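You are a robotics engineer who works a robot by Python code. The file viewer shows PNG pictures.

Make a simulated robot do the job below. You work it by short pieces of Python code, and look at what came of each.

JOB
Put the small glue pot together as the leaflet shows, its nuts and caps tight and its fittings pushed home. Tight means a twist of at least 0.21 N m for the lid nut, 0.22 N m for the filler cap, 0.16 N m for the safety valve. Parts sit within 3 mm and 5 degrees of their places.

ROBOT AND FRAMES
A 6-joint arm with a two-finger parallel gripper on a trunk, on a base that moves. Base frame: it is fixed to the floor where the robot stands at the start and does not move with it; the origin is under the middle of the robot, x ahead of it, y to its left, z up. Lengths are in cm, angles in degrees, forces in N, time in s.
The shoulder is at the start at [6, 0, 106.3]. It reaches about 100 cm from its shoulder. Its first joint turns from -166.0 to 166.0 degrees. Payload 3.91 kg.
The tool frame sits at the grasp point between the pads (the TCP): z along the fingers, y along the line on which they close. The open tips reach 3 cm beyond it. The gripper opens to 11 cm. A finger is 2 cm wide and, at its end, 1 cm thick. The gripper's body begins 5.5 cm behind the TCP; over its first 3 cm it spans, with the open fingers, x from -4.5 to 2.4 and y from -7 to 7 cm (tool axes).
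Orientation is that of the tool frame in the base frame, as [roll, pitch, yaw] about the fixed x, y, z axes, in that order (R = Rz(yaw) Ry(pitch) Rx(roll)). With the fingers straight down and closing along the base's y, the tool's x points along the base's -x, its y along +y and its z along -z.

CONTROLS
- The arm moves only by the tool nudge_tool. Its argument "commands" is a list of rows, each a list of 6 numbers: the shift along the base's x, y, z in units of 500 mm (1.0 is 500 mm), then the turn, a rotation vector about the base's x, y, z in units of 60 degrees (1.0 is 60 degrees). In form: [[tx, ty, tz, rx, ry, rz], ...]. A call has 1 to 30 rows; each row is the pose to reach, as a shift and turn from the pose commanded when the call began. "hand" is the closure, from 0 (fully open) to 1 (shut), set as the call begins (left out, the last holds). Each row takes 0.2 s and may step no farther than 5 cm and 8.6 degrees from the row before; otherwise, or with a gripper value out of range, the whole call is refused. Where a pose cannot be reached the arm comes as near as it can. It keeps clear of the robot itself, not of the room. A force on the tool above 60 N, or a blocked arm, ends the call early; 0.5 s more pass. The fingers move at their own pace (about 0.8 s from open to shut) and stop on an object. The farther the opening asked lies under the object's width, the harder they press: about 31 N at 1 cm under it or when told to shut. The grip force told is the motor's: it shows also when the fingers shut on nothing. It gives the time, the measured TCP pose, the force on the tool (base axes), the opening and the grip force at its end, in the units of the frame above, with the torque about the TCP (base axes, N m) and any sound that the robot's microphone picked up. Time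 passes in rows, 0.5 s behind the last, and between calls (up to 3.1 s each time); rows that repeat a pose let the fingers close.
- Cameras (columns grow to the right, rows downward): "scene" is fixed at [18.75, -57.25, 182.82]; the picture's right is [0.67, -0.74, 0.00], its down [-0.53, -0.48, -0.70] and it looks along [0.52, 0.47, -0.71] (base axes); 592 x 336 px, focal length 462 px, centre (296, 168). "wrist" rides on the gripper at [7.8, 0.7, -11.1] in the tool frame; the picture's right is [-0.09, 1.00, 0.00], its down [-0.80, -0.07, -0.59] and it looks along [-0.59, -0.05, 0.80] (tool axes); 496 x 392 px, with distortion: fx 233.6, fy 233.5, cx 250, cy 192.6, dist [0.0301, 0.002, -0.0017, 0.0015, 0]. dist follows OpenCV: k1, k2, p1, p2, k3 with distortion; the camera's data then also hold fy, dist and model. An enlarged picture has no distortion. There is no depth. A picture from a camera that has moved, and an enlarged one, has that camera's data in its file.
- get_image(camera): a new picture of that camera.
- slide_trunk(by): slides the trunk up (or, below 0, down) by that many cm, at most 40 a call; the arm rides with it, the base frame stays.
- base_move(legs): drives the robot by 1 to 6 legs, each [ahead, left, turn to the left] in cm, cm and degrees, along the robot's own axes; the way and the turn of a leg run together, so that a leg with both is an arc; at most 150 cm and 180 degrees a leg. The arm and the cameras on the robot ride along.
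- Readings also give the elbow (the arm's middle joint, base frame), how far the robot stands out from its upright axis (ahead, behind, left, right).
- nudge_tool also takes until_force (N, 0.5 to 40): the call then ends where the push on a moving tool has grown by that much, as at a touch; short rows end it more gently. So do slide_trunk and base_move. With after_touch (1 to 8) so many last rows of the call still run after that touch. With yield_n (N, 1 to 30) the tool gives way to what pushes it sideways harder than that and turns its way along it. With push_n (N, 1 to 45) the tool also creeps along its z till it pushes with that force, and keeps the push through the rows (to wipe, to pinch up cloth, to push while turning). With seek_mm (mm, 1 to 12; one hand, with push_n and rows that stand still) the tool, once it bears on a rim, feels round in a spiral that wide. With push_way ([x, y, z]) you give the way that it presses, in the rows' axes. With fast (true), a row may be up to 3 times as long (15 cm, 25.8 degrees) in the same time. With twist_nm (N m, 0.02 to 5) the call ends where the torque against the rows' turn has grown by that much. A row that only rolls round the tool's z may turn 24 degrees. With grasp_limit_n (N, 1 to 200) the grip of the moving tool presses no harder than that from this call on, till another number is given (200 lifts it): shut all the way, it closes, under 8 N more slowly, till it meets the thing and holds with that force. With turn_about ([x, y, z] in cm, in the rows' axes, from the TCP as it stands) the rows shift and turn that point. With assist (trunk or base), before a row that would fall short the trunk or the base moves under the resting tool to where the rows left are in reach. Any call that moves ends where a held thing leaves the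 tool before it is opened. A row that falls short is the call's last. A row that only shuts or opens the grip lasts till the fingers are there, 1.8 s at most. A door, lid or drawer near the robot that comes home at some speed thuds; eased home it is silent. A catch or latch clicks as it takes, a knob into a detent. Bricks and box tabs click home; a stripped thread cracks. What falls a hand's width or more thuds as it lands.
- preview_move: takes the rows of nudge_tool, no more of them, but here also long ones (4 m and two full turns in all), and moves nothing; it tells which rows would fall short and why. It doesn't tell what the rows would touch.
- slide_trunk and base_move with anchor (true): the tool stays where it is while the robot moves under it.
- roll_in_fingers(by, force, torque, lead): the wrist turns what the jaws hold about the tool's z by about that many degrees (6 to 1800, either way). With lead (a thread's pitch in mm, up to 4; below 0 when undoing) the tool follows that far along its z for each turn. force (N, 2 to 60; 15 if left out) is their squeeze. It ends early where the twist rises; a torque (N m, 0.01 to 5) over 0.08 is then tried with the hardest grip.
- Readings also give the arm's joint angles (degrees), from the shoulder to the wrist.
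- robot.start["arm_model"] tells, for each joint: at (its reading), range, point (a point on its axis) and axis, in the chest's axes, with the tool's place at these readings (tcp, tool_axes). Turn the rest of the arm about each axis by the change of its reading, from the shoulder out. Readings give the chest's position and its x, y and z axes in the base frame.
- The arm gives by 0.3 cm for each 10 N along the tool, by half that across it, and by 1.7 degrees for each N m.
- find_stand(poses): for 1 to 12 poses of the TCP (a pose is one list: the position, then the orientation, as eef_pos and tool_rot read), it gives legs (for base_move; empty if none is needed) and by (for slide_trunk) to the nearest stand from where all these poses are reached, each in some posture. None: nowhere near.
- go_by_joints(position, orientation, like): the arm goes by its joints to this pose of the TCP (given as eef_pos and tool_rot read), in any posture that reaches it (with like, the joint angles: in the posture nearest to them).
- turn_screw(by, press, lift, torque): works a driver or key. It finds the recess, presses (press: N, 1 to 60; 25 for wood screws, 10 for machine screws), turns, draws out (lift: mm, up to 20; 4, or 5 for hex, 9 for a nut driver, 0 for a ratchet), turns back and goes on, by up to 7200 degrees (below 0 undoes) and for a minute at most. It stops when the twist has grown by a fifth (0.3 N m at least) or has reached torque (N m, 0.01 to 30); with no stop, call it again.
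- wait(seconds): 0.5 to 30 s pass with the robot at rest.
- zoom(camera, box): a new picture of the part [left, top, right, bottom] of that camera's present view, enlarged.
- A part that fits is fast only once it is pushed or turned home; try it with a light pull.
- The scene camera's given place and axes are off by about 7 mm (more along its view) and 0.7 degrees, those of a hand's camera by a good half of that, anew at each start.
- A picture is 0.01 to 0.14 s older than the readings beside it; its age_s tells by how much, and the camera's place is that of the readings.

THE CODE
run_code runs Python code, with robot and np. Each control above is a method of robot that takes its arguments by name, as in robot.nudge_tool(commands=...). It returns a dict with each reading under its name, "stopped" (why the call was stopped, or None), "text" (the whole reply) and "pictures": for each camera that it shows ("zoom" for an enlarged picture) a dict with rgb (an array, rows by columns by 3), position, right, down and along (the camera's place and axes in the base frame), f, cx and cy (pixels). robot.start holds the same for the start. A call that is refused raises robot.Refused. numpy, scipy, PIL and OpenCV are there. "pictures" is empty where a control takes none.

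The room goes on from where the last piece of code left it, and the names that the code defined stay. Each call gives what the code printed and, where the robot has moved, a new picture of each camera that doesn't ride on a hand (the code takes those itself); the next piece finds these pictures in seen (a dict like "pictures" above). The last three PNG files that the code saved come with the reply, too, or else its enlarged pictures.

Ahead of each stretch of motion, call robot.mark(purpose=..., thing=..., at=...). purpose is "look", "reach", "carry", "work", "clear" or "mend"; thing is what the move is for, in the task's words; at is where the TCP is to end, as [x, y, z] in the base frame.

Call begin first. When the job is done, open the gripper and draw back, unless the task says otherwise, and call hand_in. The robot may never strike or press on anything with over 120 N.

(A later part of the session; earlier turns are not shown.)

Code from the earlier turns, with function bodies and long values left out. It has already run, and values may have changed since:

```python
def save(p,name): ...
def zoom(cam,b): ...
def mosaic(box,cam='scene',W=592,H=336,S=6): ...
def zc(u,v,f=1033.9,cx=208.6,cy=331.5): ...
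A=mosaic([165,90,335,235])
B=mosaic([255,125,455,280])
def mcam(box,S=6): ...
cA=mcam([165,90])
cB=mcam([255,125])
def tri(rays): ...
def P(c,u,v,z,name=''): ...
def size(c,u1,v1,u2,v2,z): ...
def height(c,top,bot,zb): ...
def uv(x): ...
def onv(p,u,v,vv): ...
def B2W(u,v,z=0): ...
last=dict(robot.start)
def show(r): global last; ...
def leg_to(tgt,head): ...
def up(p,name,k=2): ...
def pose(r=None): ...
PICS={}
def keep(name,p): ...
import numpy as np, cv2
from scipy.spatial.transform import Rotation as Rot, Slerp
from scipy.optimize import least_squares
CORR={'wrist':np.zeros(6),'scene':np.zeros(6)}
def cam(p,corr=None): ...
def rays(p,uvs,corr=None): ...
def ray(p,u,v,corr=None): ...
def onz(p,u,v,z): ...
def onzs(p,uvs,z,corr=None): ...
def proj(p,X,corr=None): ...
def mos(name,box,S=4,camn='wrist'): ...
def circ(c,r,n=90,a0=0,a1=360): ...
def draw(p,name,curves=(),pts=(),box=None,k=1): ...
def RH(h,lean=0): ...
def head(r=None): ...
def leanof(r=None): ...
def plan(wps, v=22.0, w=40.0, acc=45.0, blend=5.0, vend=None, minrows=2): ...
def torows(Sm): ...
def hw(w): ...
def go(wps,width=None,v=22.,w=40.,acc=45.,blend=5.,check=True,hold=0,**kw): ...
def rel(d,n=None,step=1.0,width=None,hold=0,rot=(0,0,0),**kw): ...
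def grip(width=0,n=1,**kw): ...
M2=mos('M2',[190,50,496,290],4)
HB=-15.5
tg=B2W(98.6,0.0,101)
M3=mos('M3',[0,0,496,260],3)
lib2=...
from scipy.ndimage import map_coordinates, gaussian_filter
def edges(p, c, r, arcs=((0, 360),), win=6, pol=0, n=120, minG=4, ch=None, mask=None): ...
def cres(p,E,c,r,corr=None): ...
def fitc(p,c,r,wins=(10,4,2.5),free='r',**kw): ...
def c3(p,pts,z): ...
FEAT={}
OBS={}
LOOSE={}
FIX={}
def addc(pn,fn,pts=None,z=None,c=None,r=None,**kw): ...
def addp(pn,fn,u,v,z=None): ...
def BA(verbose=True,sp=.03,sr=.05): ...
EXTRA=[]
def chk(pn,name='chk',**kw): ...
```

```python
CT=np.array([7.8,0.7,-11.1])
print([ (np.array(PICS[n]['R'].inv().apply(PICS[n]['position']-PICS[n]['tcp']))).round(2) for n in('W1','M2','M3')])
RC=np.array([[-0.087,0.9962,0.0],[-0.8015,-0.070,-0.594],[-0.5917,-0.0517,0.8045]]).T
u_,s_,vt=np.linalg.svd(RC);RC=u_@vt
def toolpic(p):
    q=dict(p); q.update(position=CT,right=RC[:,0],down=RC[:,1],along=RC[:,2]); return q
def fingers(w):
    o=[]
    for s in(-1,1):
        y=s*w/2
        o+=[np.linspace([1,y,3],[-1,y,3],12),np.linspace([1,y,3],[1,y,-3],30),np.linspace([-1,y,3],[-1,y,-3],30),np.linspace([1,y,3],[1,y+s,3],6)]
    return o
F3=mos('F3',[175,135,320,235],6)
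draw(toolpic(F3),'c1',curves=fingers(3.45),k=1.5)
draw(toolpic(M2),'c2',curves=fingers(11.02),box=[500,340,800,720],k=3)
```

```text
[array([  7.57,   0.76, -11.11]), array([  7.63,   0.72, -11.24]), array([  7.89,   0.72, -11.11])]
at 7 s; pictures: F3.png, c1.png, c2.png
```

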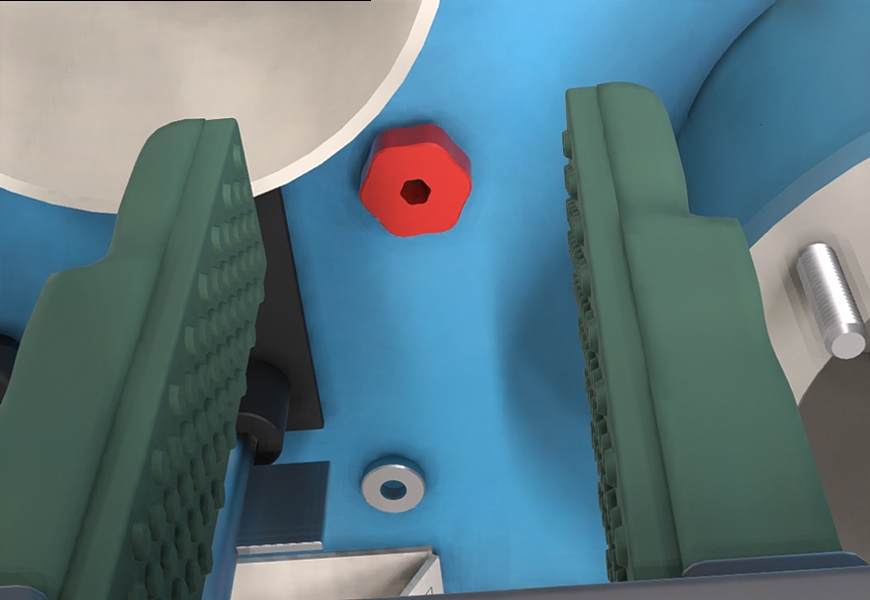

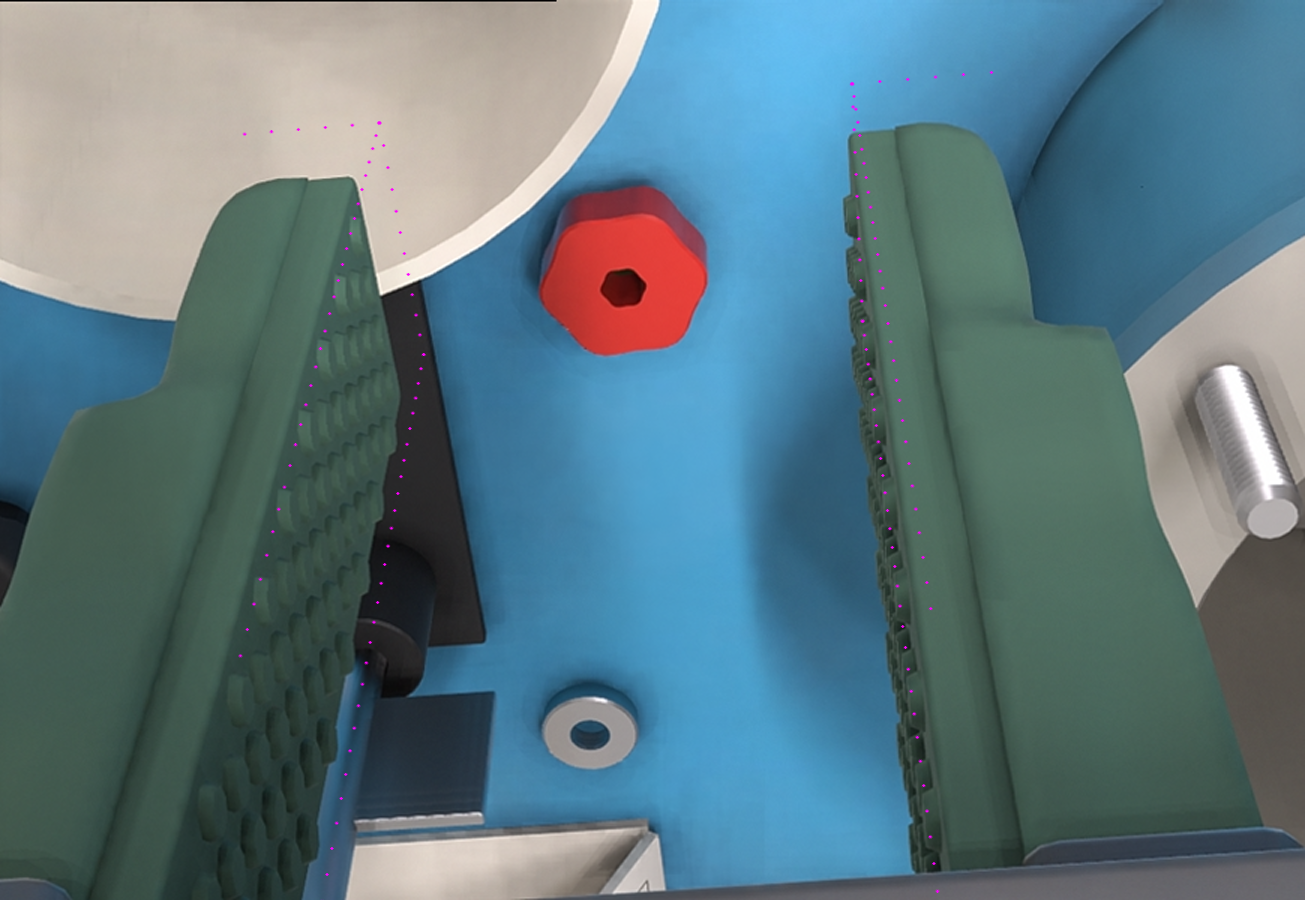

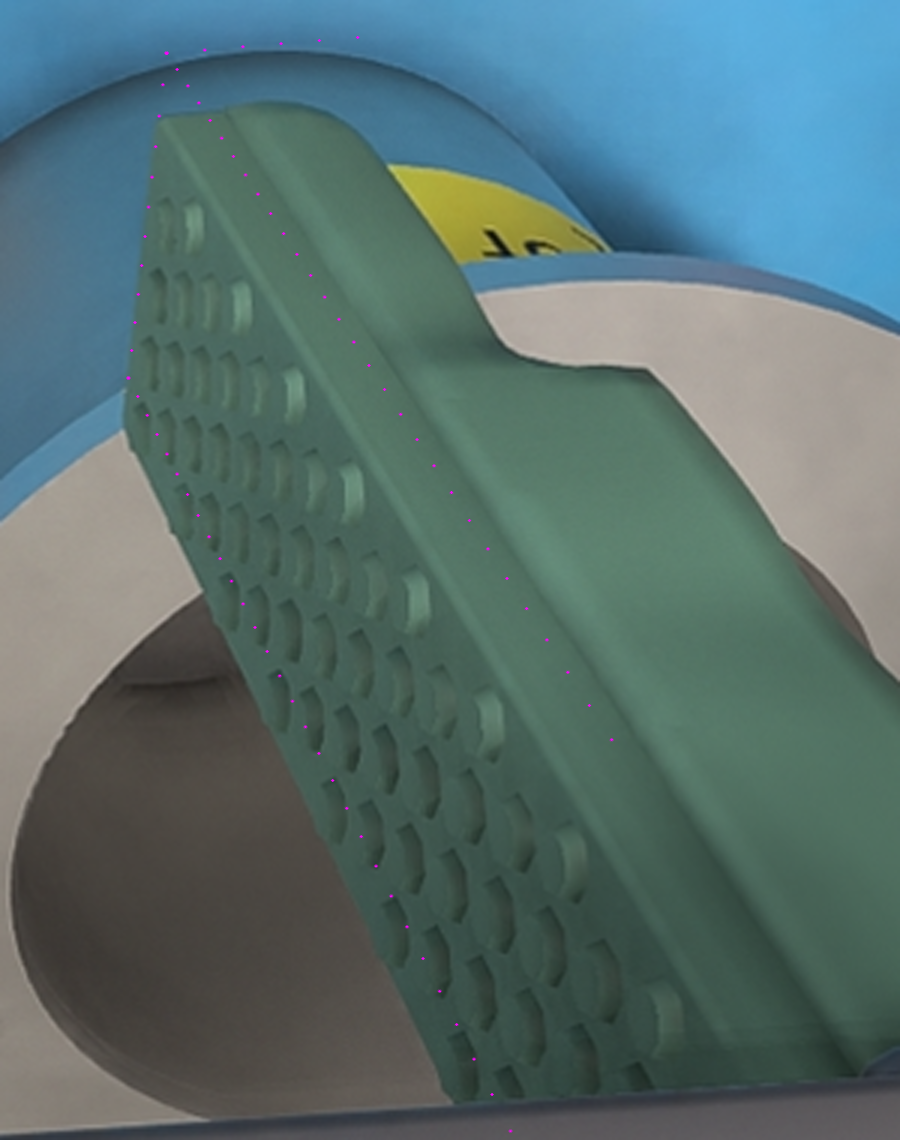

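```python
FC=[('M2',11.02,1,1,(552.7,379.0),1),('M2',11.02,1,-1,(541,481.3),1.5),('F3',3.45,1,1,(566.5,89),1.2),('F3',3.45,-1,1,(236,118.5),1.2),('F3',3.45,-1,-1,(266,262),2.5)]
FEAT['fing']=np.array([1.0,0.05,3.0]); 
def fres(F,x):
    a,e,zt=FING(x); o=[]
    for pn,w,sy,sx,q,sg in FC: o+=list((proj(toolpic(PICS[pn]),np.array([sx*a,sy*(w/2+e),zt]),x[:6])-q)/sg)
    return np.array(o)
def fsolve(corr):
    def rs(g):
        o=[]
        for pn,w,sy,sx,q,sg in FC: o+=list((proj(toolpic(PICS[pn]),np.array([sx*g[0]+g[3],sy*(w/2+g[1])+g[4],g[2]]),corr)-q)/sg)
        return np.array(o)
    s=least_squares(rs,[1,.05,3,0,0]); return s.x.round(3),s.fun.round(1)
print('fingers with present calibration (half width, face offset, tip z, dx, dy)',fsolve(CORR['wrist']))
del FEAT['fing']
def fres(F,x):
    # half width and face offset solved on the fly, tip at z=3
    def rs(g):
        o=[(g[0]-1)/.07,(g[1]-.05)/.05,(g[2]-3)/.06,g[3]/.03,g[4]/.03]
        for pn,w,sy,sx,q,sg in FC: o+=list((proj(toolpic(PICS[pn]),np.array([sx*g[0]+g[3],sy*(w/2+g[1])+g[4],g[2]]),x[:6])-q)/sg)
        return np.array(o)
    g=np.array([1,.05,3,0,0.])
    r0=rs(g); J=np.array([(rs(g+1e-3*np.eye(5)[i])-r0)/1e-3 for i in range(5)]).T
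    d=-np.linalg.lstsq(J,r0,rcond=None)[0]; return rs(g+d)
EXTRA[:]=[fres]
BA(sp=.04,sr=.06); print(fsolve(CORR['wrist']))
```

```text
fingers with present calibration (half width, face offset, tip z, dx, dy) (array([ 0.954,  0.097,  2.865, -0.291, -0.13 ]), array([ 0.2,  1.4, -0.1,  0.4,  0. ,  0.5, -0. , -1.7, -0.3, -0.4]))
wrist [ 0.558 -0.231  0.078 -0.174 -0.521  0.36 ] sd [0.047 0.055 0.091 0.114 0.123 0.108] 
scene [ 0.278  0.61  -1.007 -0.183  0.024  0.432] cost 9.6
   M2 [-0.02  -0.004  0.006 -0.004 -0.032  0.005]
   M3 [ 0.012  0.019  0.005 -0.01   0.01   0.005]
bolt [ 84.241 -17.606  76.827] sd [0.074 0.079 0.166] {'M2': 0.4, 'M3': 0.1, 'SB': 0.4}
lidC [81.817 15.239 77.961] sd [0.132 0.242 0.255] {'M2': 0.1, 'SA': 0.1}
lidH1 [74.62  11.166 78.   ] sd [0.112 0.206 0.231] {'M2': 0.1, 'SA': 0.1}
lidH2 [77.778 22.417 77.996] sd [0.134 0.268 0.252] {'M2': 0.1, 'SA': 0.1}
lidH3 [89.004 19.261 77.976] sd [0.164 0.284 0.283] {'M2': 0.2, 'SA': 0.2}
linerO [100.275 -28.03   88.843   5.975] sd [0.076 0.07  0.126 0.021] {'M3': 0.1, 'M2': 0.2, 'SB': 0.1}
nutA [ 88.058 -29.002  78.072] sd [0.071 0.067 0.156] {'M2': 0.5, 'M3': 0.1, 'SB': 0.4}
nutB [72.514 -4.703 78.056] sd [0.089 0.14  0.215] {'M2': 0.3, 'SB': 0.3}
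nutC [ 99.841 -15.286  78.019] sd [0.113 0.106 0.197] {'M2': 0.5, 'M3': 0.7, 'SB': 0.3}
potI [86.461 -9.84  89.137  6.351] sd [0.067 0.083 0.124 0.024] {'M3': 0.1, 'M2': 0.1, 'SB': 0.1}
potO [86.444 -9.848 89.15   9.449] sd [0.081 0.106 0.158 0.037] {'M2': 0.1, 'SB': 0.1}
wash3 [105.297  47.441  76.676] sd [0.288 0.513 0.37 ] {'M2': 0.3, 'SA': 0.2}
(array([ 0.96 ,  0.103,  3.036, -0.033, -0.009]), array([-0.2, -0.1,  0.2, -0.3,  0. ,  0.3, -0.1, -0.3,  0.1,  0.3]))
at 7 s; pictures: none, as the robot has not moved
```

```python
lib3=r'''
LOG=[]
def campose(p):
    o,Rc=cam(p,np.zeros(6)); R=Rot.from_matrix(Rc@RC.T); return o-R.apply(CT),R
def hl(R,href):
    y=R.apply([0,1,0]); h=np.degrees(np.arctan2(y[1],y[0]))-90; h+=360*np.round((href-h)/360)
    z=R.apply([0,0,1]); a=np.radians(h); return h,np.degrees(np.arcsin(z@[np.cos(a),np.sin(a),0])),np.degrees(np.arcsin(y[2]))
def jhead(): j=last['joint angles']; return last['robot x, y, heading'][2]-j[0]-j[6]
ST={}
def sense():
    p=robot.get_image(camera='wrist')['pictures']['wrist']; ST['pic']=p; ST['p'],ST['R']=campose(p); return ST['p']
def resync():
    CMD['p']=.7*ST['p']+.3*np.array(last['eef_pos']); CMD['R']=ST['R']; CMD['h']=hl(ST['R'],jhead())[0]
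def pose(r=None): return CMD['p'].copy(),CMD['R']
def head(r=None): return CMD['h']
def leanof(r=None): return hl(CMD['R'],CMD['h'])[1]
def after(r,rows=None,sync=False):
    global last
    last=r; sense()
    if rows is not None and not r['stopped'] and not sync:
        q=np.array(rows[-1]); CMD['p']=CMD['p']+q[:3]*50; CMD['R']=Rot.from_rotvec(np.radians(q[3:]*60))*CMD['R']; CMD['h']=hl(CMD['R'],jhead())[0]
    else: resync()
    LOG.append((CMD['p'].copy(),CMD['R'],np.array(r['eef_pos']),Rot.from_euler('xyz',r['tool_rot'],degrees=True),ST['p'],ST['R'],np.array(r['ft_force'])))
    print('t',r['time'],'cmd',CMD['p'].round(2),'cam',ST['p'].round(2),'read',r['eef_pos'],'h,lean,roll',np.round(hl(ST['R'],CMD['h']),2),'| F',r['ft_force'],'M',r['moment'],'w',r['gripper_width'],'g',r['grasp_force'],'j7',r['joint angles'][6],'stop',r['stopped'])
    known=('time:','eef_pos:','tool_rot:','ft_force:','moment:','gripper_width:','grasp_force:','joint angles:','elbow:','trunk travel','robot x, y','stands out','chest ','joints allow')
    for l in r['text'].split('\n'):
        if not l.startswith(known): print('   >',l)
    return r
def run(rows,**kw):
    r=robot.nudge_tool(commands=rows,**kw); return after(r,rows,sync=any(k in kw for k in('push_n','yield_n')))
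def keep(name,p):
    p=dict(p); p['tcp'],p['R']=ST['p'],ST['R']; p['cmd']=CMD['p'].copy(); p['w']=last['gripper_width']; PICS[name]=p; return p
def go(wps,width=None,v=22.,w=40.,acc=45.,blend=5.,check=True,hold=0,**kw):
    Sm=plan(wps,v,w,acc,blend); rows=torows(Sm)
    if len(rows)+hold>30:
        k=1.0
        while len(rows)+hold>30: k*=1.05; Sm=plan(wps,v*k,w*k,acc*k,blend); rows=torows(Sm)
        d=np.diff(np.r_[[np.zeros(6)],rows],axis=0)
        if np.linalg.norm(d[:,:3],axis=1).max()*50>4.95 or np.linalg.norm(d[:,3:],axis=1).max()*60>8.55: kw['fast']=True
    rows+= [rows[-1]]*hold
    if check:
        t=robot.preview_move(commands=rows)['text']
        if 'every row is in reach' not in t: print('PREVIEW',t); raise RuntimeError('reach')
    if width is not None: kw['hand']=hw(width)
    return run(rows,**kw)
def rel(d,n=None,step=1.0,width=None,hold=0,rot=(0,0,0),**kw):
    d=np.array(d,float); n=n or max(1,int(np.ceil(np.linalg.norm(d)/step)))
    rows=[[float(x) for x in np.r_[d/50,np.array(rot)/60]*(i+1)/n] for i in range(n)]; rows+=[rows[-1]]*hold
    if width is not None: kw['hand']=hw(width)
    return run(rows,**kw)
def grip(width=0,n=1,**kw): return run([[0]*6]*n,hand=hw(width),**kw)
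def mark(purpose,thing,at): robot.mark(purpose=purpose,thing=thing,at=[round(float(a),2) for a in at[:3]])
'''
open('lib3.py','w').write(lib3); CMD={}; exec(lib3); sense(); resync(); print(CMD['p'],hl(CMD['R'],CMD['h']))
lc=FEAT['linerO']
tg=np.array([lc[0],lc[1],lc[2]+3-1.6])
mark('reach','liner',tg)
go([(tg[0],tg[1],tg[2]+4.5,HB+90),(*tg,HB+90)],width=7.8,v=14,blend=3)
M4=mos('M4',[0,0,496,250],3)
```

```text
[ 95.09672881 -26.23455798 101.16402988] (np.float64(74.6809844553697), np.float64(-0.06300658587467375), np.float64(0.11533550942978968))
t 8.9 cmd [100.28 -28.03  90.24] cam [100.09 -27.95  90.25] read [99.99, -28.0, 90.18] h,lean,roll [7.435e+01 1.100e-01 7.000e-02] | F [0.5, 0.1, -0.4] M [0.01, 0.01, -0.03] w 7.79 g 0.0 j7 -95.9 stop None
at 9 s; pictures: scene, M4.png
```

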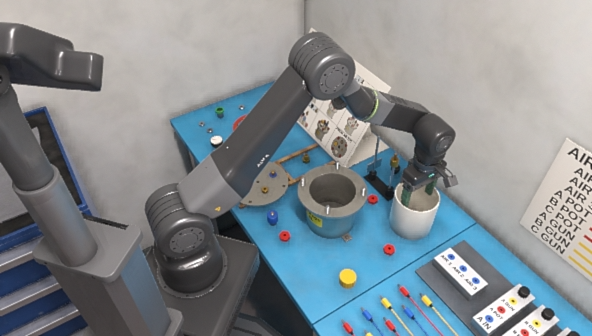

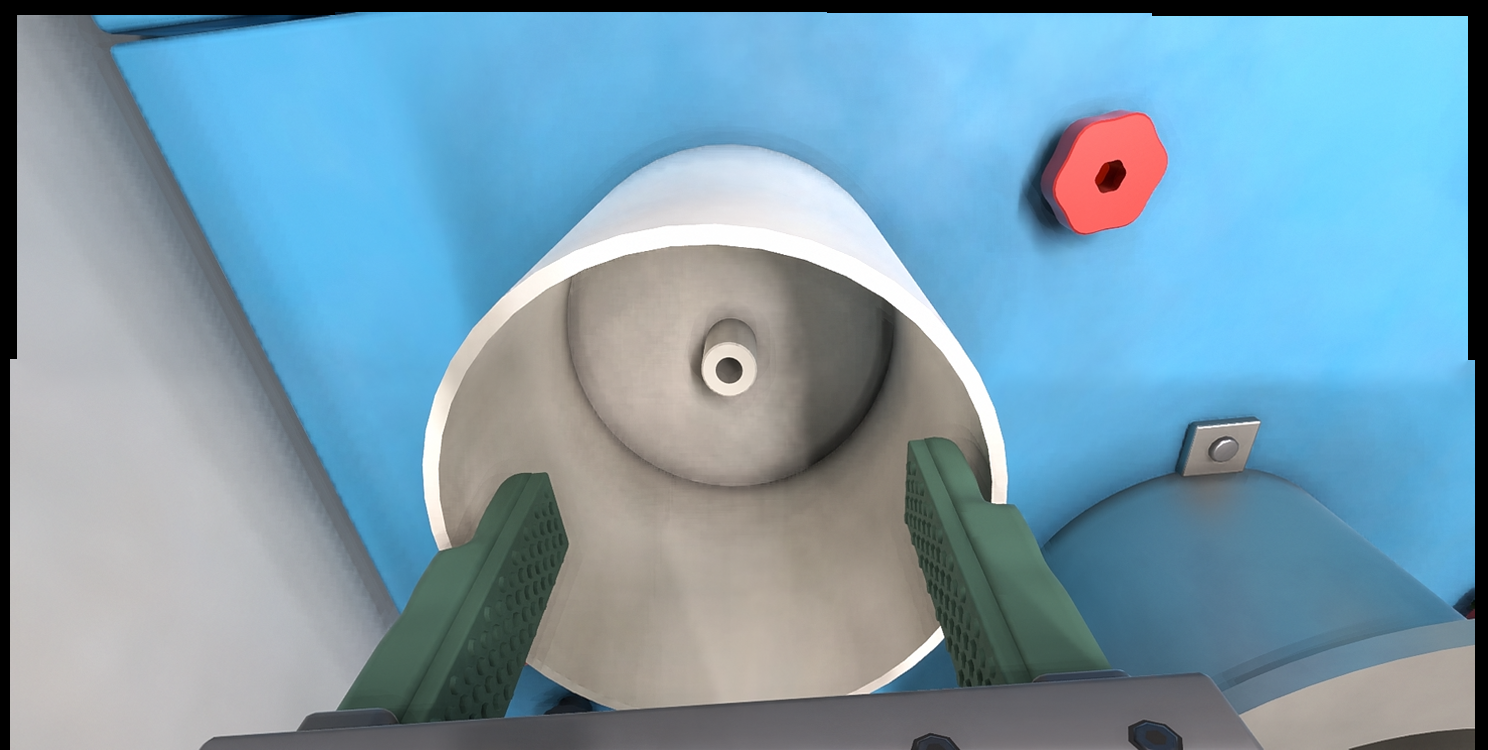

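```python
addc('M4','linerO',pol=-1,ch=(1,0,0),arcs=((175,200),(305,335)),wins=(5,3),free='z')
addc('M4','linerI',c=FEAT['linerO'][:3],r=5.665,pol=1,arcs=((175,335),(40,60),(95,110)),wins=(5,3))
addc('M3','linerI',c=FEAT['linerO'][:3],r=5.665,pol=1,arcs=((115,400),),wins=(4,3))
addp('M4','nutA',1110.5,175.5);addp('M4','bolt',1225,448.5)
addc('M4','sockO',[(701,369),(729,396),(756,369),(729,342)],78.5,pol=-1,wins=(3,2))
addc('M3','sockO',[(598,284),(617,305),(637,284),(617,263)],78.5,pol=-1,wins=(3,2))
addc('M4','sockI',[(716,369),(729,382.5),(742,369),(729,357)],78.5,pol=1,wins=(3,2))
addc('M3','sockI',[(608,284),(617.5,294),(627,284),(617.5,275)],78.5,pol=1,wins=(3,2))
addc('M4','linerB',[(640,172),(730,144),(820,170)],76.1,ch=(1,0,0),pol=-1,arcs=((215,295),),wins=(4,3))
FEAT['linerB']=np.r_[FEAT['linerO'][:2],76.1,5.975]
def same(F,x): return np.r_[(F('linerB')-F('linerO'))[[0,1,3]]/.02,(F('linerI')-F('linerO'))[:3]/.01,(F('sockI')-F('sockO'))[:3]/.01,(F('sockI')-F('linerO'))[:2]/.02]
EXTRA[:]=[fres,same]
BA(sp=.06,sr=.08); print(fsolve(CORR['wrist']))
tp=toolpic(M4)
for q in [(1012,504),(968,500),(445,551)]:
    o,d=ray(tp,*q); print((o+d*(0.96-o[0])/d[0]).round(2))
```

```text
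M4 linerO [100.526 -27.848  88.549] 5.975 10 0.2
M4 linerI [100.355 -27.945  88.843] 5.643 57 0.25
M3 linerI [100.281 -28.064  88.843] 5.664 95 0.13
M4 sockO [100.447 -27.753  78.5  ] 0.904 117 0.2
M3 sockO [100.439 -27.974  78.5  ] 0.893 120 0.22
M4 sockI [100.461 -27.717  78.5  ] 0.441 120 0.05
M3 sockI [100.464 -27.957  78.5  ] 0.436 120 0.04
M4 linerB [100.443 -27.743  76.1  ] 6.131 25 0.23
wrist [ 0.546 -0.248  0.065 -0.226 -0.459  0.295] sd [0.042 0.051 0.09  0.09  0.107 0.107] 
scene [ 0.296  0.667 -1.146 -0.15  -0.022  0.378] cost 17.3
   M2 [-0.015 -0.008  0.013  0.001 -0.022  0.012]
   M3 [-0.011  0.074  0.045  0.007  0.025 -0.011]
   M4 [ 0.02  -0.043 -0.047 -0.027 -0.027 -0.01 ]
bolt [ 84.237 -17.549  76.801] sd [0.063 0.079 0.14 ] {'M2': 0.4, 'M3': 0.3, 'SB': 0.4, 'M4': 0.2}
lidC [81.765 15.333 77.948] sd [0.131 0.237 0.233] {'M2': 0.1, 'SA': 0.1}
lidH1 [74.567 11.251 77.975] sd [0.115 0.204 0.211] {'M2': 0.1, 'SA': 0.1}
lidH2 [77.71  22.513 77.985] sd [0.137 0.262 0.228] {'M2': 0.1, 'SA': 0.1}
lidH3 [88.95  19.362 77.977] sd [0.16  0.278 0.258] {'M2': 0.3, 'SA': 0.2}
linerB [100.333 -27.956  76.677   5.99 ] sd [0.068 0.071 0.273 0.025] {'M4': 0.2}
linerI [100.337 -27.955  88.79    5.679] sd [0.065 0.069 0.113 0.019] {'M4': 0.2, 'M3': 0.1}
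linerO [100.334 -27.954  88.79    5.987] sd [0.065 0.069 0.113 0.019] {'M3': 0.1, 'M2': 0.2, 'SB': 0.1, 'M4': 0.3}
nutA [ 88.086 -28.945  78.026] sd [0.059 0.064 0.135] {'M2': 0.5, 'M3': 0.1, 'SB': 0.4, 'M4': 0.1}
nutB [72.485 -4.635 78.012] sd [0.092 0.142 0.201] {'M2': 0.3, 'SB': 0.3}
nutC [ 99.864 -15.195  77.987] sd [0.101 0.106 0.181] {'M2': 0.5, 'M3': 0.7, 'SB': 0.3}
potI [86.452 -9.764 89.112  6.361] sd [0.066 0.087 0.115 0.023] {'M3': 0.1, 'M2': 0.1, 'SB': 0.1}
potO [86.438 -9.771 89.124  9.465] sd [0.078 0.107 0.145 0.035] {'M2': 0.1, 'SB': 0.1}
sockI [100.337 -27.955  79.08    0.43 ] sd [0.067 0.071 0.145 0.006] {'M4': 0.2, 'M3': 0.1}
sockO [100.329 -27.968  79.075   0.881] sd [0.067 0.071 0.145 0.006] {'M4': 0.2, 'M3': 0.2}
wash3 [105.202  47.565  76.721] sd [0.277 0.495 0.333] {'M2': 0.3, 'SA': 0.2}
(array([ 0.959,  0.102,  3.021, -0.019, -0.006]), array([-0.1,  0.3,  0.1, -0.1,  0. ,  0.4, -0.1, -0.6,  0. ,  0.2]))
[0.96 5.34 0.12]
[0.96 4.61 0.37]
[ 0.96 -5.26  0.05]
at 9 s; pictures: none, as the robot has not moved
```

```python
mark('reach','liner',CMD['p']+[0.2,0.03,-0.3])
rel([0.2,0.03,-0.3],n=2,width=11.02,hold=2)
if 8.6<last['gripper_width']<10.3:
    mark('carry','liner',[86.45,-9.77,91])
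    go([CMD['p']+[0,0,17.5]],v=14,hold=2)
M5=mos('M5',[0,0,496,250],3)
```

```text
t 9.8 cmd [100.48 -28.    89.94] cam [100.47 -27.94  90.09] read [100.28, -27.98, 90.18] h,lean,roll [74.46  0.21  0.3 ] | F [-0.2, -1.3, 2.6] M [0.01, 0.1, 0.03] w 9.34 g 0.1 j7 -95.8 stop None
   > mean force: [-0.31, -0.7, 2.11]
t 12.2 cmd [100.48 -28.   107.44] cam [100.41 -28.15 107.63] read [100.25, -28.02, 107.52] h,lean,roll [7.436e+01 1.700e-01 4.000e-02] | F [0.8, 0.2, -2.1] M [0.02, 0.05, 0.0] w 9.36 g 0.1 j7 -95.8 stop None
   > mean force: [-0.05, -0.35, -1.71]
at 15 s; pictures: scene, M5.png
```

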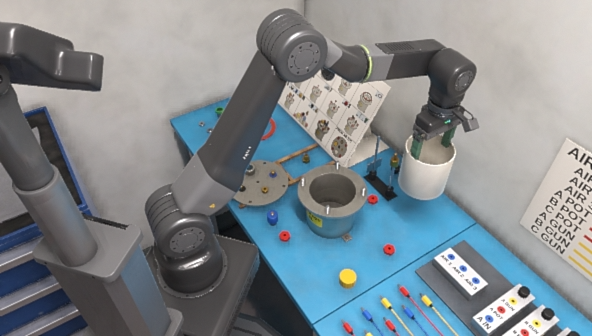

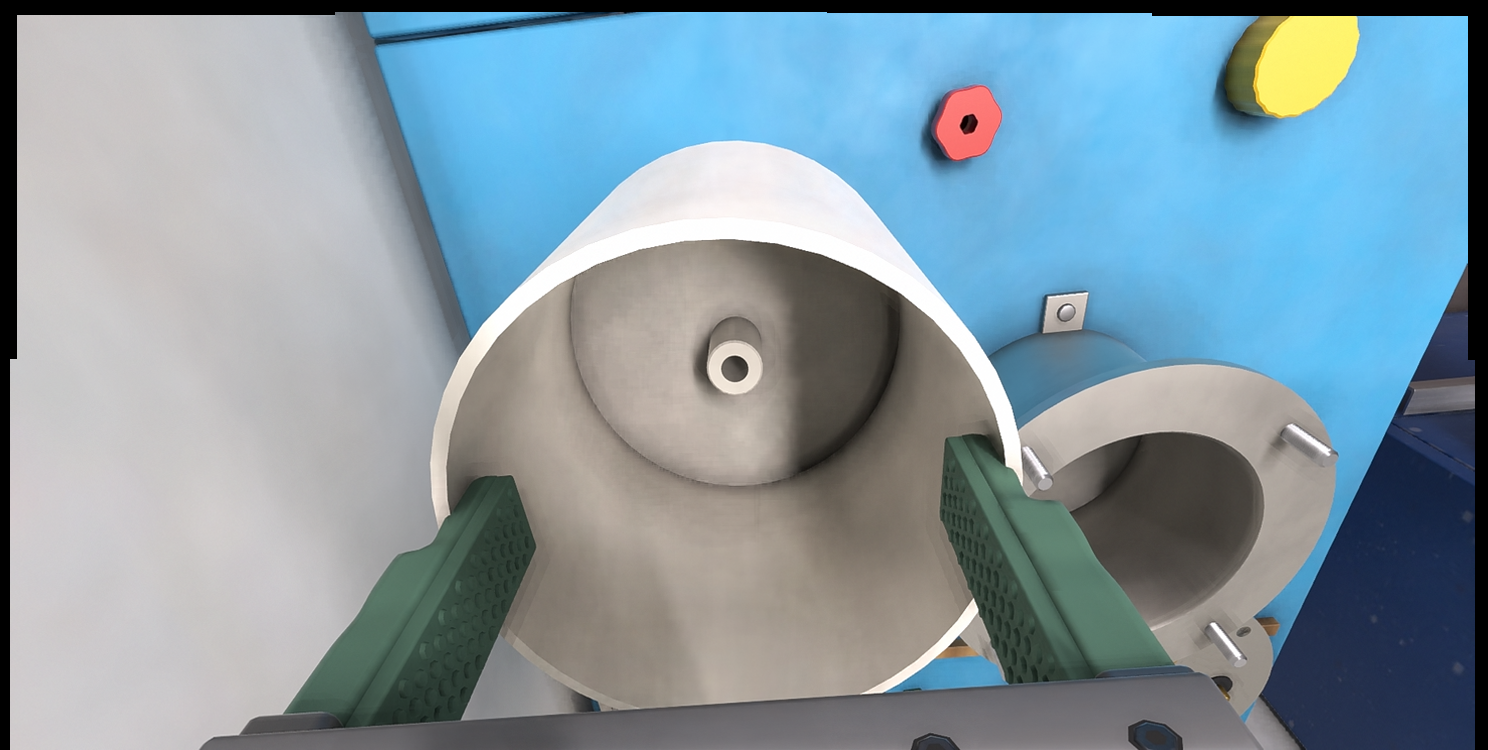

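```python
addc('M5','potI',pol=1,arcs=((110,300),),wins=(5,3))
addc('M5','potO',pol=0,arcs=((130,185),(250,300)),wins=(4,3))
addp('M5','nutA',968.5,123.5);addp('M5','bolt',1067,312.5)
FC+=[('M5',9.36,1,1,(945.5,438),1),('M5',9.36,-1,1,(512.5,476),1),('M5',9.36,-1,-1,(536,546),1.5),('M4',7.79,1,1,(908,441),1),('M4',7.79,-1,1,(546.5,473),1),('M4',7.79,-1,-1,(568.5,544),1.5)]
BA(sp=.06,sr=.08,verbose=False); print(fsolve(CORR['wrist']),FEAT['potI'],FEAT['potO'])
# a picture's camera in an upright frame at the TCP (x = heading, y = left, z = up)
FL=np.diag([-1.,1,-1])
def handpic(p):
    q=dict(p); q.update(position=FL@CT,right=FL@RC[:,0],down=FL@RC[:,1],along=FL@RC[:,2]); return q
hp=handpic(M5)
print(fitc(hp,[0,0,-1.3],FEAT['linerI'][3],pol=1,arcs=((105,255),(-35,-15),(15,35)),free='z',wins=(8,4,3))[::3])
print(fitc(hp,[0,0,-11],FEAT['sockO'][3],pol=-1,free='z',wins=(8,4,3))[::3],FEAT['linerO'][2]-FEAT['sockO'][2])
```

```text
M5 potI [86.559 -9.878 89.112] 6.36 57 0.13
M5 potO [86.59  -9.869 89.124] 9.486 32 0.09
wrist [ 0.555 -0.253  0.064 -0.227 -0.507  0.376] sd [0.04  0.05  0.077 0.084 0.09  0.077] 
scene [ 0.233  0.666 -1.253 -0.135  0.019  0.445] cost 21.3
(array([ 0.958,  0.102,  3.017, -0.017, -0.007]), array([-0.1,  0.1,  0.3, -0.2, -0.1,  0.7, -0.1,  0.1,  0.1,  0.4, -0.3,
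       -0.3, -0.1, -0.5,  0.2,  0.1,  0.4, -0.1,  0.2, -0.5, -0.1, -0.3])) [86.50326288 -9.76039005 89.09068522  6.36916579] [86.49911032 -9.76111753 89.09119823  9.48026565]
(array([ 0.0369731 , -0.01196946, -1.33782782]), 0.2810249211963998)
(array([-8.18063475e-03, -6.66224411e-02, -1.10918148e+01]), 0.19722937256306122) 9.728692700360327
at 15 s; pictures: none, as the robot has not moved
```

```python
PC=FEAT['potI'][:3].copy()
mark('carry','liner',[PC[0],PC[1],90.8])
go([(PC[0],PC[1],107.6,HB+90),(PC[0],PC[1],104,HB+90)],v=16,blend=2.5)
M6=mos('M6',[40,0,456,250],3)
```

```text
t 17.7 cmd [ 86.5   -9.76 104.  ] cam [ 86.52  -9.7  103.91] read [86.36, -9.73, 103.86] h,lean,roll [7.424e+01 2.000e-01 6.000e-02] | F [0.2, -0.8, -0.6] M [0.02, 0.0, 0.04] w 9.36 g 0.1 j7 -79.4 stop None
at 20 s; pictures: scene, M6.png
```

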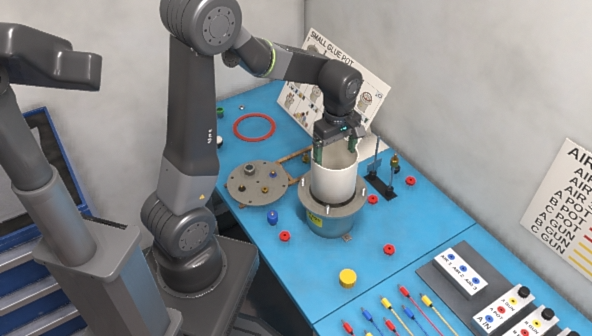

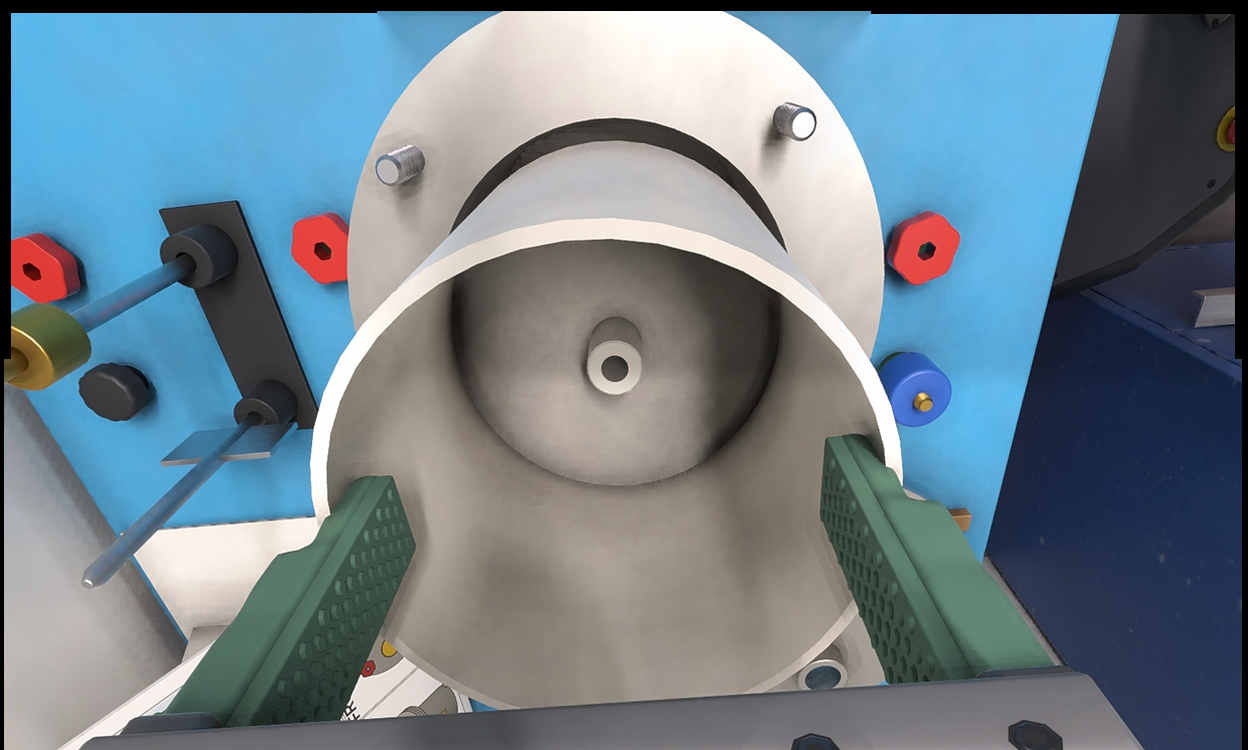

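```python
addc('M6','potI',pol=1,arcs=((200,310),),wins=(5,3))
addc('M6','potO',pol=0,arcs=((165,235),(275,340)),wins=(4,3))
addp('M6','nutB',927,251);addp('M6','nutC',322.5,251)
addp('M6','nutD',31.5,271,78);addp('M3','nutD',474.5,513.5)
# stud tops: S1 = far right (bench +u,-v), S2 = near right
addp('M6','S1',390,169.5,92);addp('F3','S1',847,345);addp('M5','S1',1045.5,483.5)
addp('M6','S2',803,123.5,92);addp('M5','S2',1330.5,460)
addp('M6','stirT',87.5,583.5,93.5);addp('SB','stirT',744,69)
BA(sp=.06,sr=.08)
print('tool by picture',ST['p'])
```

```text
M6 potI [86.574 -9.787 89.091] 6.368 35 0.09
M6 potO [86.577 -9.783 89.091] 9.471 41 0.15
wrist [ 0.561 -0.243  0.073 -0.198 -0.519  0.381] sd [0.038 0.049 0.077 0.08  0.084 0.072] 
scene [ 0.233  0.649 -1.202 -0.137  0.033  0.479] cost 28.5
   F3 [-0.035  0.048  0.034 -0.003 -0.026 -0.01 ]
   M2 [-0.029  0.004  0.018 -0.011 -0.022  0.039]
   M3 [-0.035  0.048  0.034 -0.003 -0.026 -0.01 ]
   M4 [-0.019 -0.082 -0.066 -0.037 -0.067 -0.006]
   M5 [0.065 0.018 0.044 0.002 0.018 0.052]
   M6 [ 0.022  0.026 -0.014  0.025  0.072 -0.076]
S1 [ 90.564 -16.982  91.874] sd [0.048 0.062 0.104] {'M6': 1.8, 'F3': 0.9, 'M5': 0.4}
S2 [ 79.309 -13.838  91.961] sd [0.056 0.065 0.116] {'M6': 0.1, 'M5': 0.1}
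bolt [ 84.293 -17.555  76.763] sd [0.055 0.065 0.126] {'M2': 0.4, 'M3': 0.4, 'SB': 0.4, 'M4': 0.4, 'M5': 0.4}
lidC [81.902 15.389 77.895] sd [0.106 0.188 0.194] {'M2': 0.1, 'SA': 0.0}
lidH1 [74.684 11.311 77.929] sd [0.092 0.159 0.174] {'M2': 0.1, 'SA': 0.1}
lidH2 [77.858 22.587 77.935] sd [0.107 0.204 0.188] {'M2': 0.1, 'SA': 0.1}
lidH3 [89.11  19.415 77.916] sd [0.131 0.223 0.217] {'M2': 0.2, 'SA': 0.2}
linerB [100.368 -28.012  76.666   5.994] sd [0.06  0.058 0.264 0.022] {'M4': 0.2}
linerI [100.37  -28.008  88.775   5.681] sd [0.057 0.055 0.103 0.017] {'M4': 0.2, 'M3': 0.2}
linerO [100.367 -28.007  88.775   5.989] sd [0.058 0.055 0.103 0.016] {'M3': 0.1, 'M2': 0.2, 'SB': 0.1, 'M4': 0.3}
nutA [ 88.118 -28.976  77.994] sd [0.053 0.056 0.123] {'M2': 0.6, 'M3': 0.1, 'SB': 0.3, 'M4': 0.3, 'M5': 0.7}
nutB [72.545 -4.613 78.013] sd [0.072 0.092 0.139] {'M2': 0.4, 'SB': 0.4, 'M6': 0.5}
nutC [ 99.942 -15.235  77.952] sd [0.081 0.077 0.149] {'M2': 0.6, 'M3': 0.6, 'SB': 0.2, 'M6': 0.3}
nutD [113.901 -19.691  78.037] sd [0.137 0.085 0.186] {'M6': 0.0, 'M3': 0.0}
potI [86.532 -9.769 89.082  6.367] sd [0.051 0.067 0.102 0.017] {'M3': 0.1, 'M2': 0.1, 'SB': 0.2, 'M5': 0.1, 'M6': 0.1}
potO [86.538 -9.76  89.074  9.482] sd [0.053 0.068 0.102 0.023] {'M2': 0.2, 'SB': 0.2, 'M5': 0.1, 'M6': 0.1}
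sockI [100.372 -28.011  79.06    0.43 ] sd [0.06  0.058 0.133 0.006] {'M4': 0.2, 'M3': 0.1}
sockO [100.365 -28.025  79.054   0.882] sd [0.06  0.058 0.133 0.006] {'M4': 0.2, 'M3': 0.2}
stirT [107.977  -9.503  93.884] sd [0.26  0.127 0.247] {'M6': 0.1, 'SB': 0.1}
wash3 [105.462  47.655  76.641] sd [0.223 0.401 0.279] {'M2': 0.3, 'SA': 0.2}
tool by picture [ 86.52240141  -9.70261241 103.9069994 ]
at 20 s; pictures: none, as the robot has not moved
```

```python
PC=FEAT['potI'][:3].copy()
mark('carry','liner',[PC[0],PC[1],90.4])
go([(86.50,-9.83,91.7,HB+90)],v=10)
rel([0,0,-2.2],step=.2,until_force=3)
M7=mos('M7',[40,0,456,250],3)
```

```text
t 21.8 cmd [86.5  -9.83 91.7 ] cam [86.41 -9.71 91.7 ] read [86.49, -9.69, 91.63] h,lean,roll [7.437e+01 1.100e-01 7.000e-02] | F [-0.3, -0.6, -2.2] M [-0.05, -0.03, -0.03] w 9.36 g 0.1 j7 -79.6 stop None
t 24.2 cmd [86.44 -9.86 90.73] cam [86.46 -9.84 90.78] read [86.38, -9.9, 90.59] h,lean,roll [74.29  0.19  0.18] | F [0.7, 0.8, 1.8] M [0.03, 0.03, 0.0] w 9.36 g 0.2 j7 -79.9 stop stopped in row 7: the force on the tool changed by as much as was asked; the commanded pose now lies on the row's line, as far along as the tool got
   > stopped in row 7: the force on the tool changed by as much as was asked; the commanded pose now lies on the row's line, as far along as the tool got
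at 26 s; pictures: scene, M7.png
```

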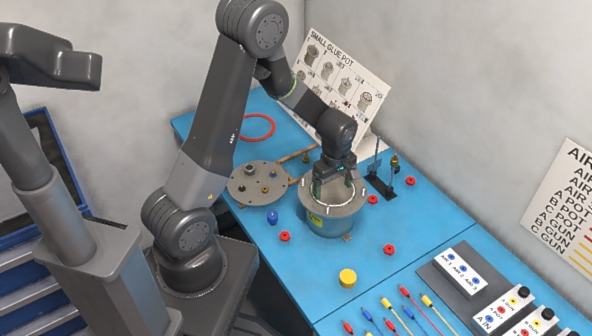

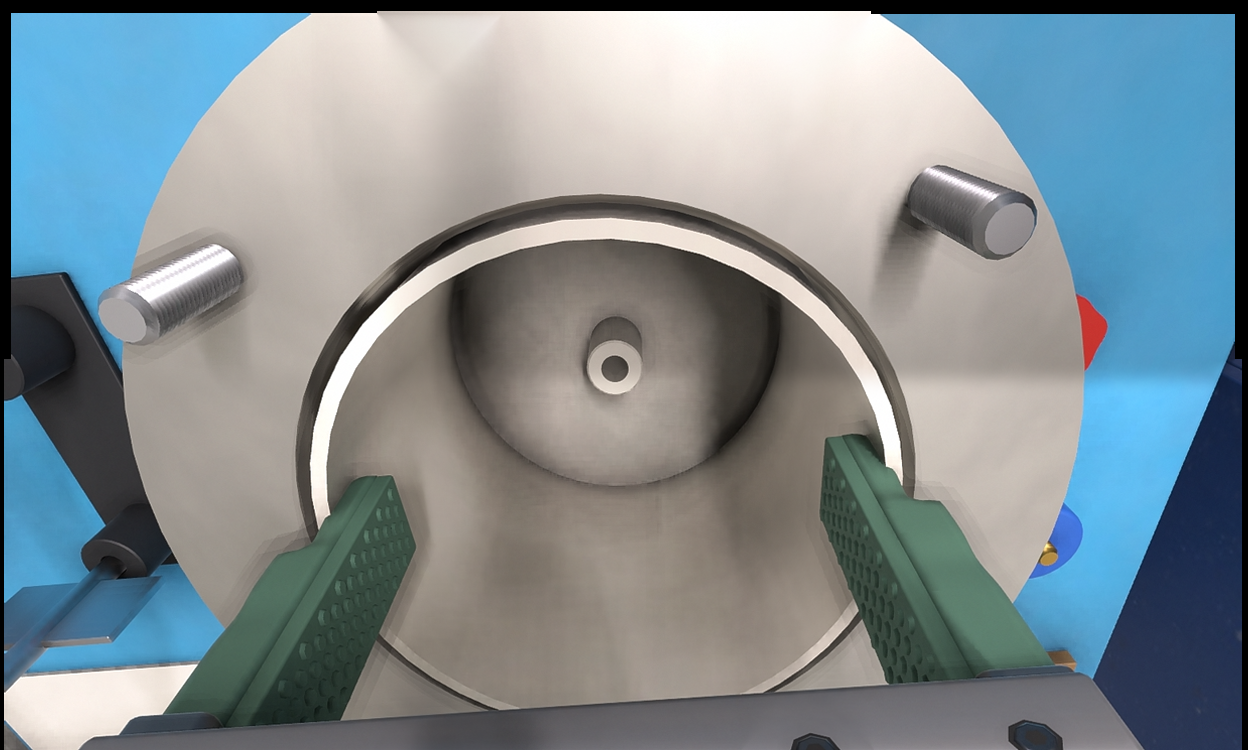

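```python
addc('M7','potI',pol=1,arcs=((175,335),),wins=(4,3))
addc('M7','potO',pol=-1,ch=(1,0,0),arcs=((150,200),(310,360)),wins=(4,3))
for k in [k for k in OBS if k[1] in('S1','S2')]: del OBS[k]
del FEAT['S1'],FEAT['S2']
addc('M7','S1',[(99,315),(122,299),(146,325),(128,343)],91.9,wins=(2.5,2))
addc('M7','S2',[(986,232),(1012,203),(1035,220),(1005,255)],91.9,wins=(2.5,2))
addc('M6','S1',[(377,169),(389,156),(402,170),(391,183)],91.9,wins=(2,1.5))
addc('M6','S2',[(791,124),(804,110),(815,122),(802,137)],91.9,wins=(2,1.5))
addc('F3','S1',[(831,343),(846,332),(864,347),(849,359)],91.9,wins=(2,1.5))
BA(sp=.06,sr=.08,verbose=False); print({k:FEAT[k].round(3) for k in('S1','S2','potI')})
print('liner rim',fitc(M7,[86.5,-9.8,89.4],FEAT['linerI'][3],pol=1,arcs=((175,335),),free='z',wins=(8,4,3))[::3])
cL=mcam([270,20]);cL['cam']='scene'
T=76.05
br=onz(cB,535,258,T); bl=onz(cL,42,492,T); print('leaflet foot',uv(br),uv(bl))
print('top right',onv(cL,727,405,uv(br)[1]),'top left',onv(cL,248,44,uv(bl)[1]))
print('bench back',uv(onz(M3,180,48,T)),uv(onz(M3,450,660,T)),uv(onz(M4,112,46,T)),'wall?',uv(onz(M3,160,20,T)))
print('knob',uv(onz(M6,113,393,78.5)),'nutD',uv(FEAT['nutD']),'stir',uv(FEAT['stirT']),'wash4',onz(F3,393,489,T+.6),uv(onz(F3,393,489,T+.6)),'pot',uv(PC))
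print('stud dir',np.degrees(np.arctan2(*(FEAT['S1']-FEAT['S2'])[1::-1])),np.linalg.norm((FEAT['S1']-FEAT['S2'])[:2]))
```

```text
M7 potI [86.546 -9.684 89.082] 6.403 53 0.17
M7 potO [86.548 -9.68  89.074] 9.516 26 0.16
M7 S1 [ 90.62  -16.943  91.9  ] 0.298 117 0.17
M7 S2 [ 79.27  -13.724  91.9  ] 0.305 90 0.36
M6 S1 [ 90.537 -17.055  91.9  ] 0.359 86 0.33
M6 S2 [ 79.343 -13.816  91.9  ] 0.298 120 0.08
F3 S1 [ 90.501 -17.023  91.9  ] 0.297 107 0.08
wrist [ 0.556 -0.243  0.074 -0.198 -0.501  0.38 ] sd [0.036 0.048 0.077 0.074 0.075 0.071] 
scene [ 0.27   0.653 -1.226 -0.132  0.011  0.474] cost 89.3
{'S1': array([ 90.554, -17.001,  91.931,   0.304]), 'S2': array([ 79.35 , -13.836,  92.087,   0.297]), 'potI': array([86.529, -9.759, 89.096,  6.373])}
liner rim (array([86.46711645, -9.8010762 , 89.44317813]), 0.2503010151455552)
leaflet foot [102.   28.3] [101.7  69.9]
top right (array([117.2,  28.3]), np.float64(101.7)) top left (array([116.8,  69.9]), np.float64(102.2))
bench back [120.7 -10.3] [121.6  24. ] [120.8 -10.1] wall? [121.  -11.2]
knob [114.1  17.7] nutD [115.1  11.6] stir [106.8  20. ] wash4 [105.20169912  -3.99447647  76.65      ] [102.4  24.3] pot [86.  13.7]
stud dir -15.776452426925584 11.642438306346088
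at 26 s; pictures: none, as the robot has not moved
```

```python
lib4=r'''
def after(r,rows=None,sync=False):
    global last
    last=r; sense()
    if rows is not None and not sync and (not r['stopped'] or "on the row's line" in r['text']):
        q=np.array(rows[-1])
        if r['stopped']:
            import re
            k=int(re.search(r'row (\d+)',r['stopped']).group(1)); Rw=np.r_[[np.zeros(6)],rows]
            m=.7*ST['p']+.3*np.array(r['eef_pos'])-CMD['p']; a=np.radians(0)
            dense=np.concatenate([np.linspace(Rw[i],Rw[i+1],40) for i in range(max(0,k-4),min(k+1,len(rows)))])
            e=np.linalg.norm(dense[:,:3]*50-m,axis=1)+.1*np.degrees((Rot.from_rotvec(np.radians(dense[:,3:]*60))*CMD['R']*ST['R'].inv()).magnitude())
            q=dense[np.argmin(e)]
        CMD['p']=CMD['p']+q[:3]*50; CMD['R']=Rot.from_rotvec(np.radians(q[3:]*60))*CMD['R']; CMD['h']=hl(CMD['R'],jhead())[0]
    else: resync()
    LOG.append((CMD['p'].copy(),CMD['R'],np.array(r['eef_pos']),Rot.from_euler('xyz',r['tool_rot'],degrees=True),ST['p'],ST['R'],np.array(r['ft_force'])))
    print('t',r['time'],'cmd',CMD['p'].round(2),'cam',ST['p'].round(2),'read',r['eef_pos'],'h,lean,roll',np.round(hl(ST['R'],CMD['h']),2),'| F',r['ft_force'],'M',r['moment'],'w',r['gripper_width'],'g',r['grasp_force'],'j7',r['joint angles'][6])
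    known=('time:','eef_pos:','tool_rot:','ft_force:','moment:','gripper_width:','grasp_force:','joint angles:','elbow:','trunk travel','robot x, y','stands out','chest ','joints allow')
    for l in r['text'].split('\n'):
        if not l.startswith(known): print('   >',l)
    return r
def go(wps,width=None,v=22.,w=40.,acc=45.,blend=5.,check=True,hold=0,pre=0,**kw):
    Sm=plan(wps,v,w,acc,blend); rows=torows(Sm); k=1.0
    while len(rows)+hold+pre>30: k*=1.04; Sm=plan(wps,v*k,w*k,acc*k,blend); rows=torows(Sm)
    d=np.diff(np.r_[[np.zeros(6)],rows],axis=0)
    if np.linalg.norm(d[:,:3],axis=1).max()*50>4.95 or np.linalg.norm(d[:,3:],axis=1).max()*60>8.55: kw['fast']=True; print('fast rows',k)
    rows=[[0.]*6]*pre+rows+[rows[-1]]*hold
    if check:
        t=robot.preview_move(commands=rows)['text']
        if 'every row is in reach' not in t: print('PREVIEW',t); raise RuntimeError('reach')
    if width is not None: kw['hand']=hw(width)
    return run(rows,**kw)
'''
open('lib4.py','w').write(lib4); exec(lib4)
np.set_printoptions(suppress=True,linewidth=200)
del OBS[('M6','S1')]; del OBS[('M7','S2')]
CMD['p'][:2]=[86.50,-9.83]; CMD['R']=RH(HB+90); CMD['h']=HB+90
st=FEAT['stirT']
mark('reach','stirrer',[st[0],st[1],92.9])
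go([(86.5,-9.83,99,HB+90),(st[0],st[1],99,HB+90),(st[0],st[1],97.8,HB+90)],width=3,pre=1,v=18,blend=3)
M8=mos('M8',[100,0,400,250],4)
```

```text
t 30.2 cmd [108.29  -9.31  97.8 ] cam [108.09  -9.2   97.83] read [108.06, -9.25, 97.8] h,lean,roll [74.23  0.12  0.16] | F [0.0, 0.7, -0.2] M [-0.01, 0.0, 0.02] w 3.0 g 0.0 j7 -77.2
at 30 s; pictures: scene, M8.png
```

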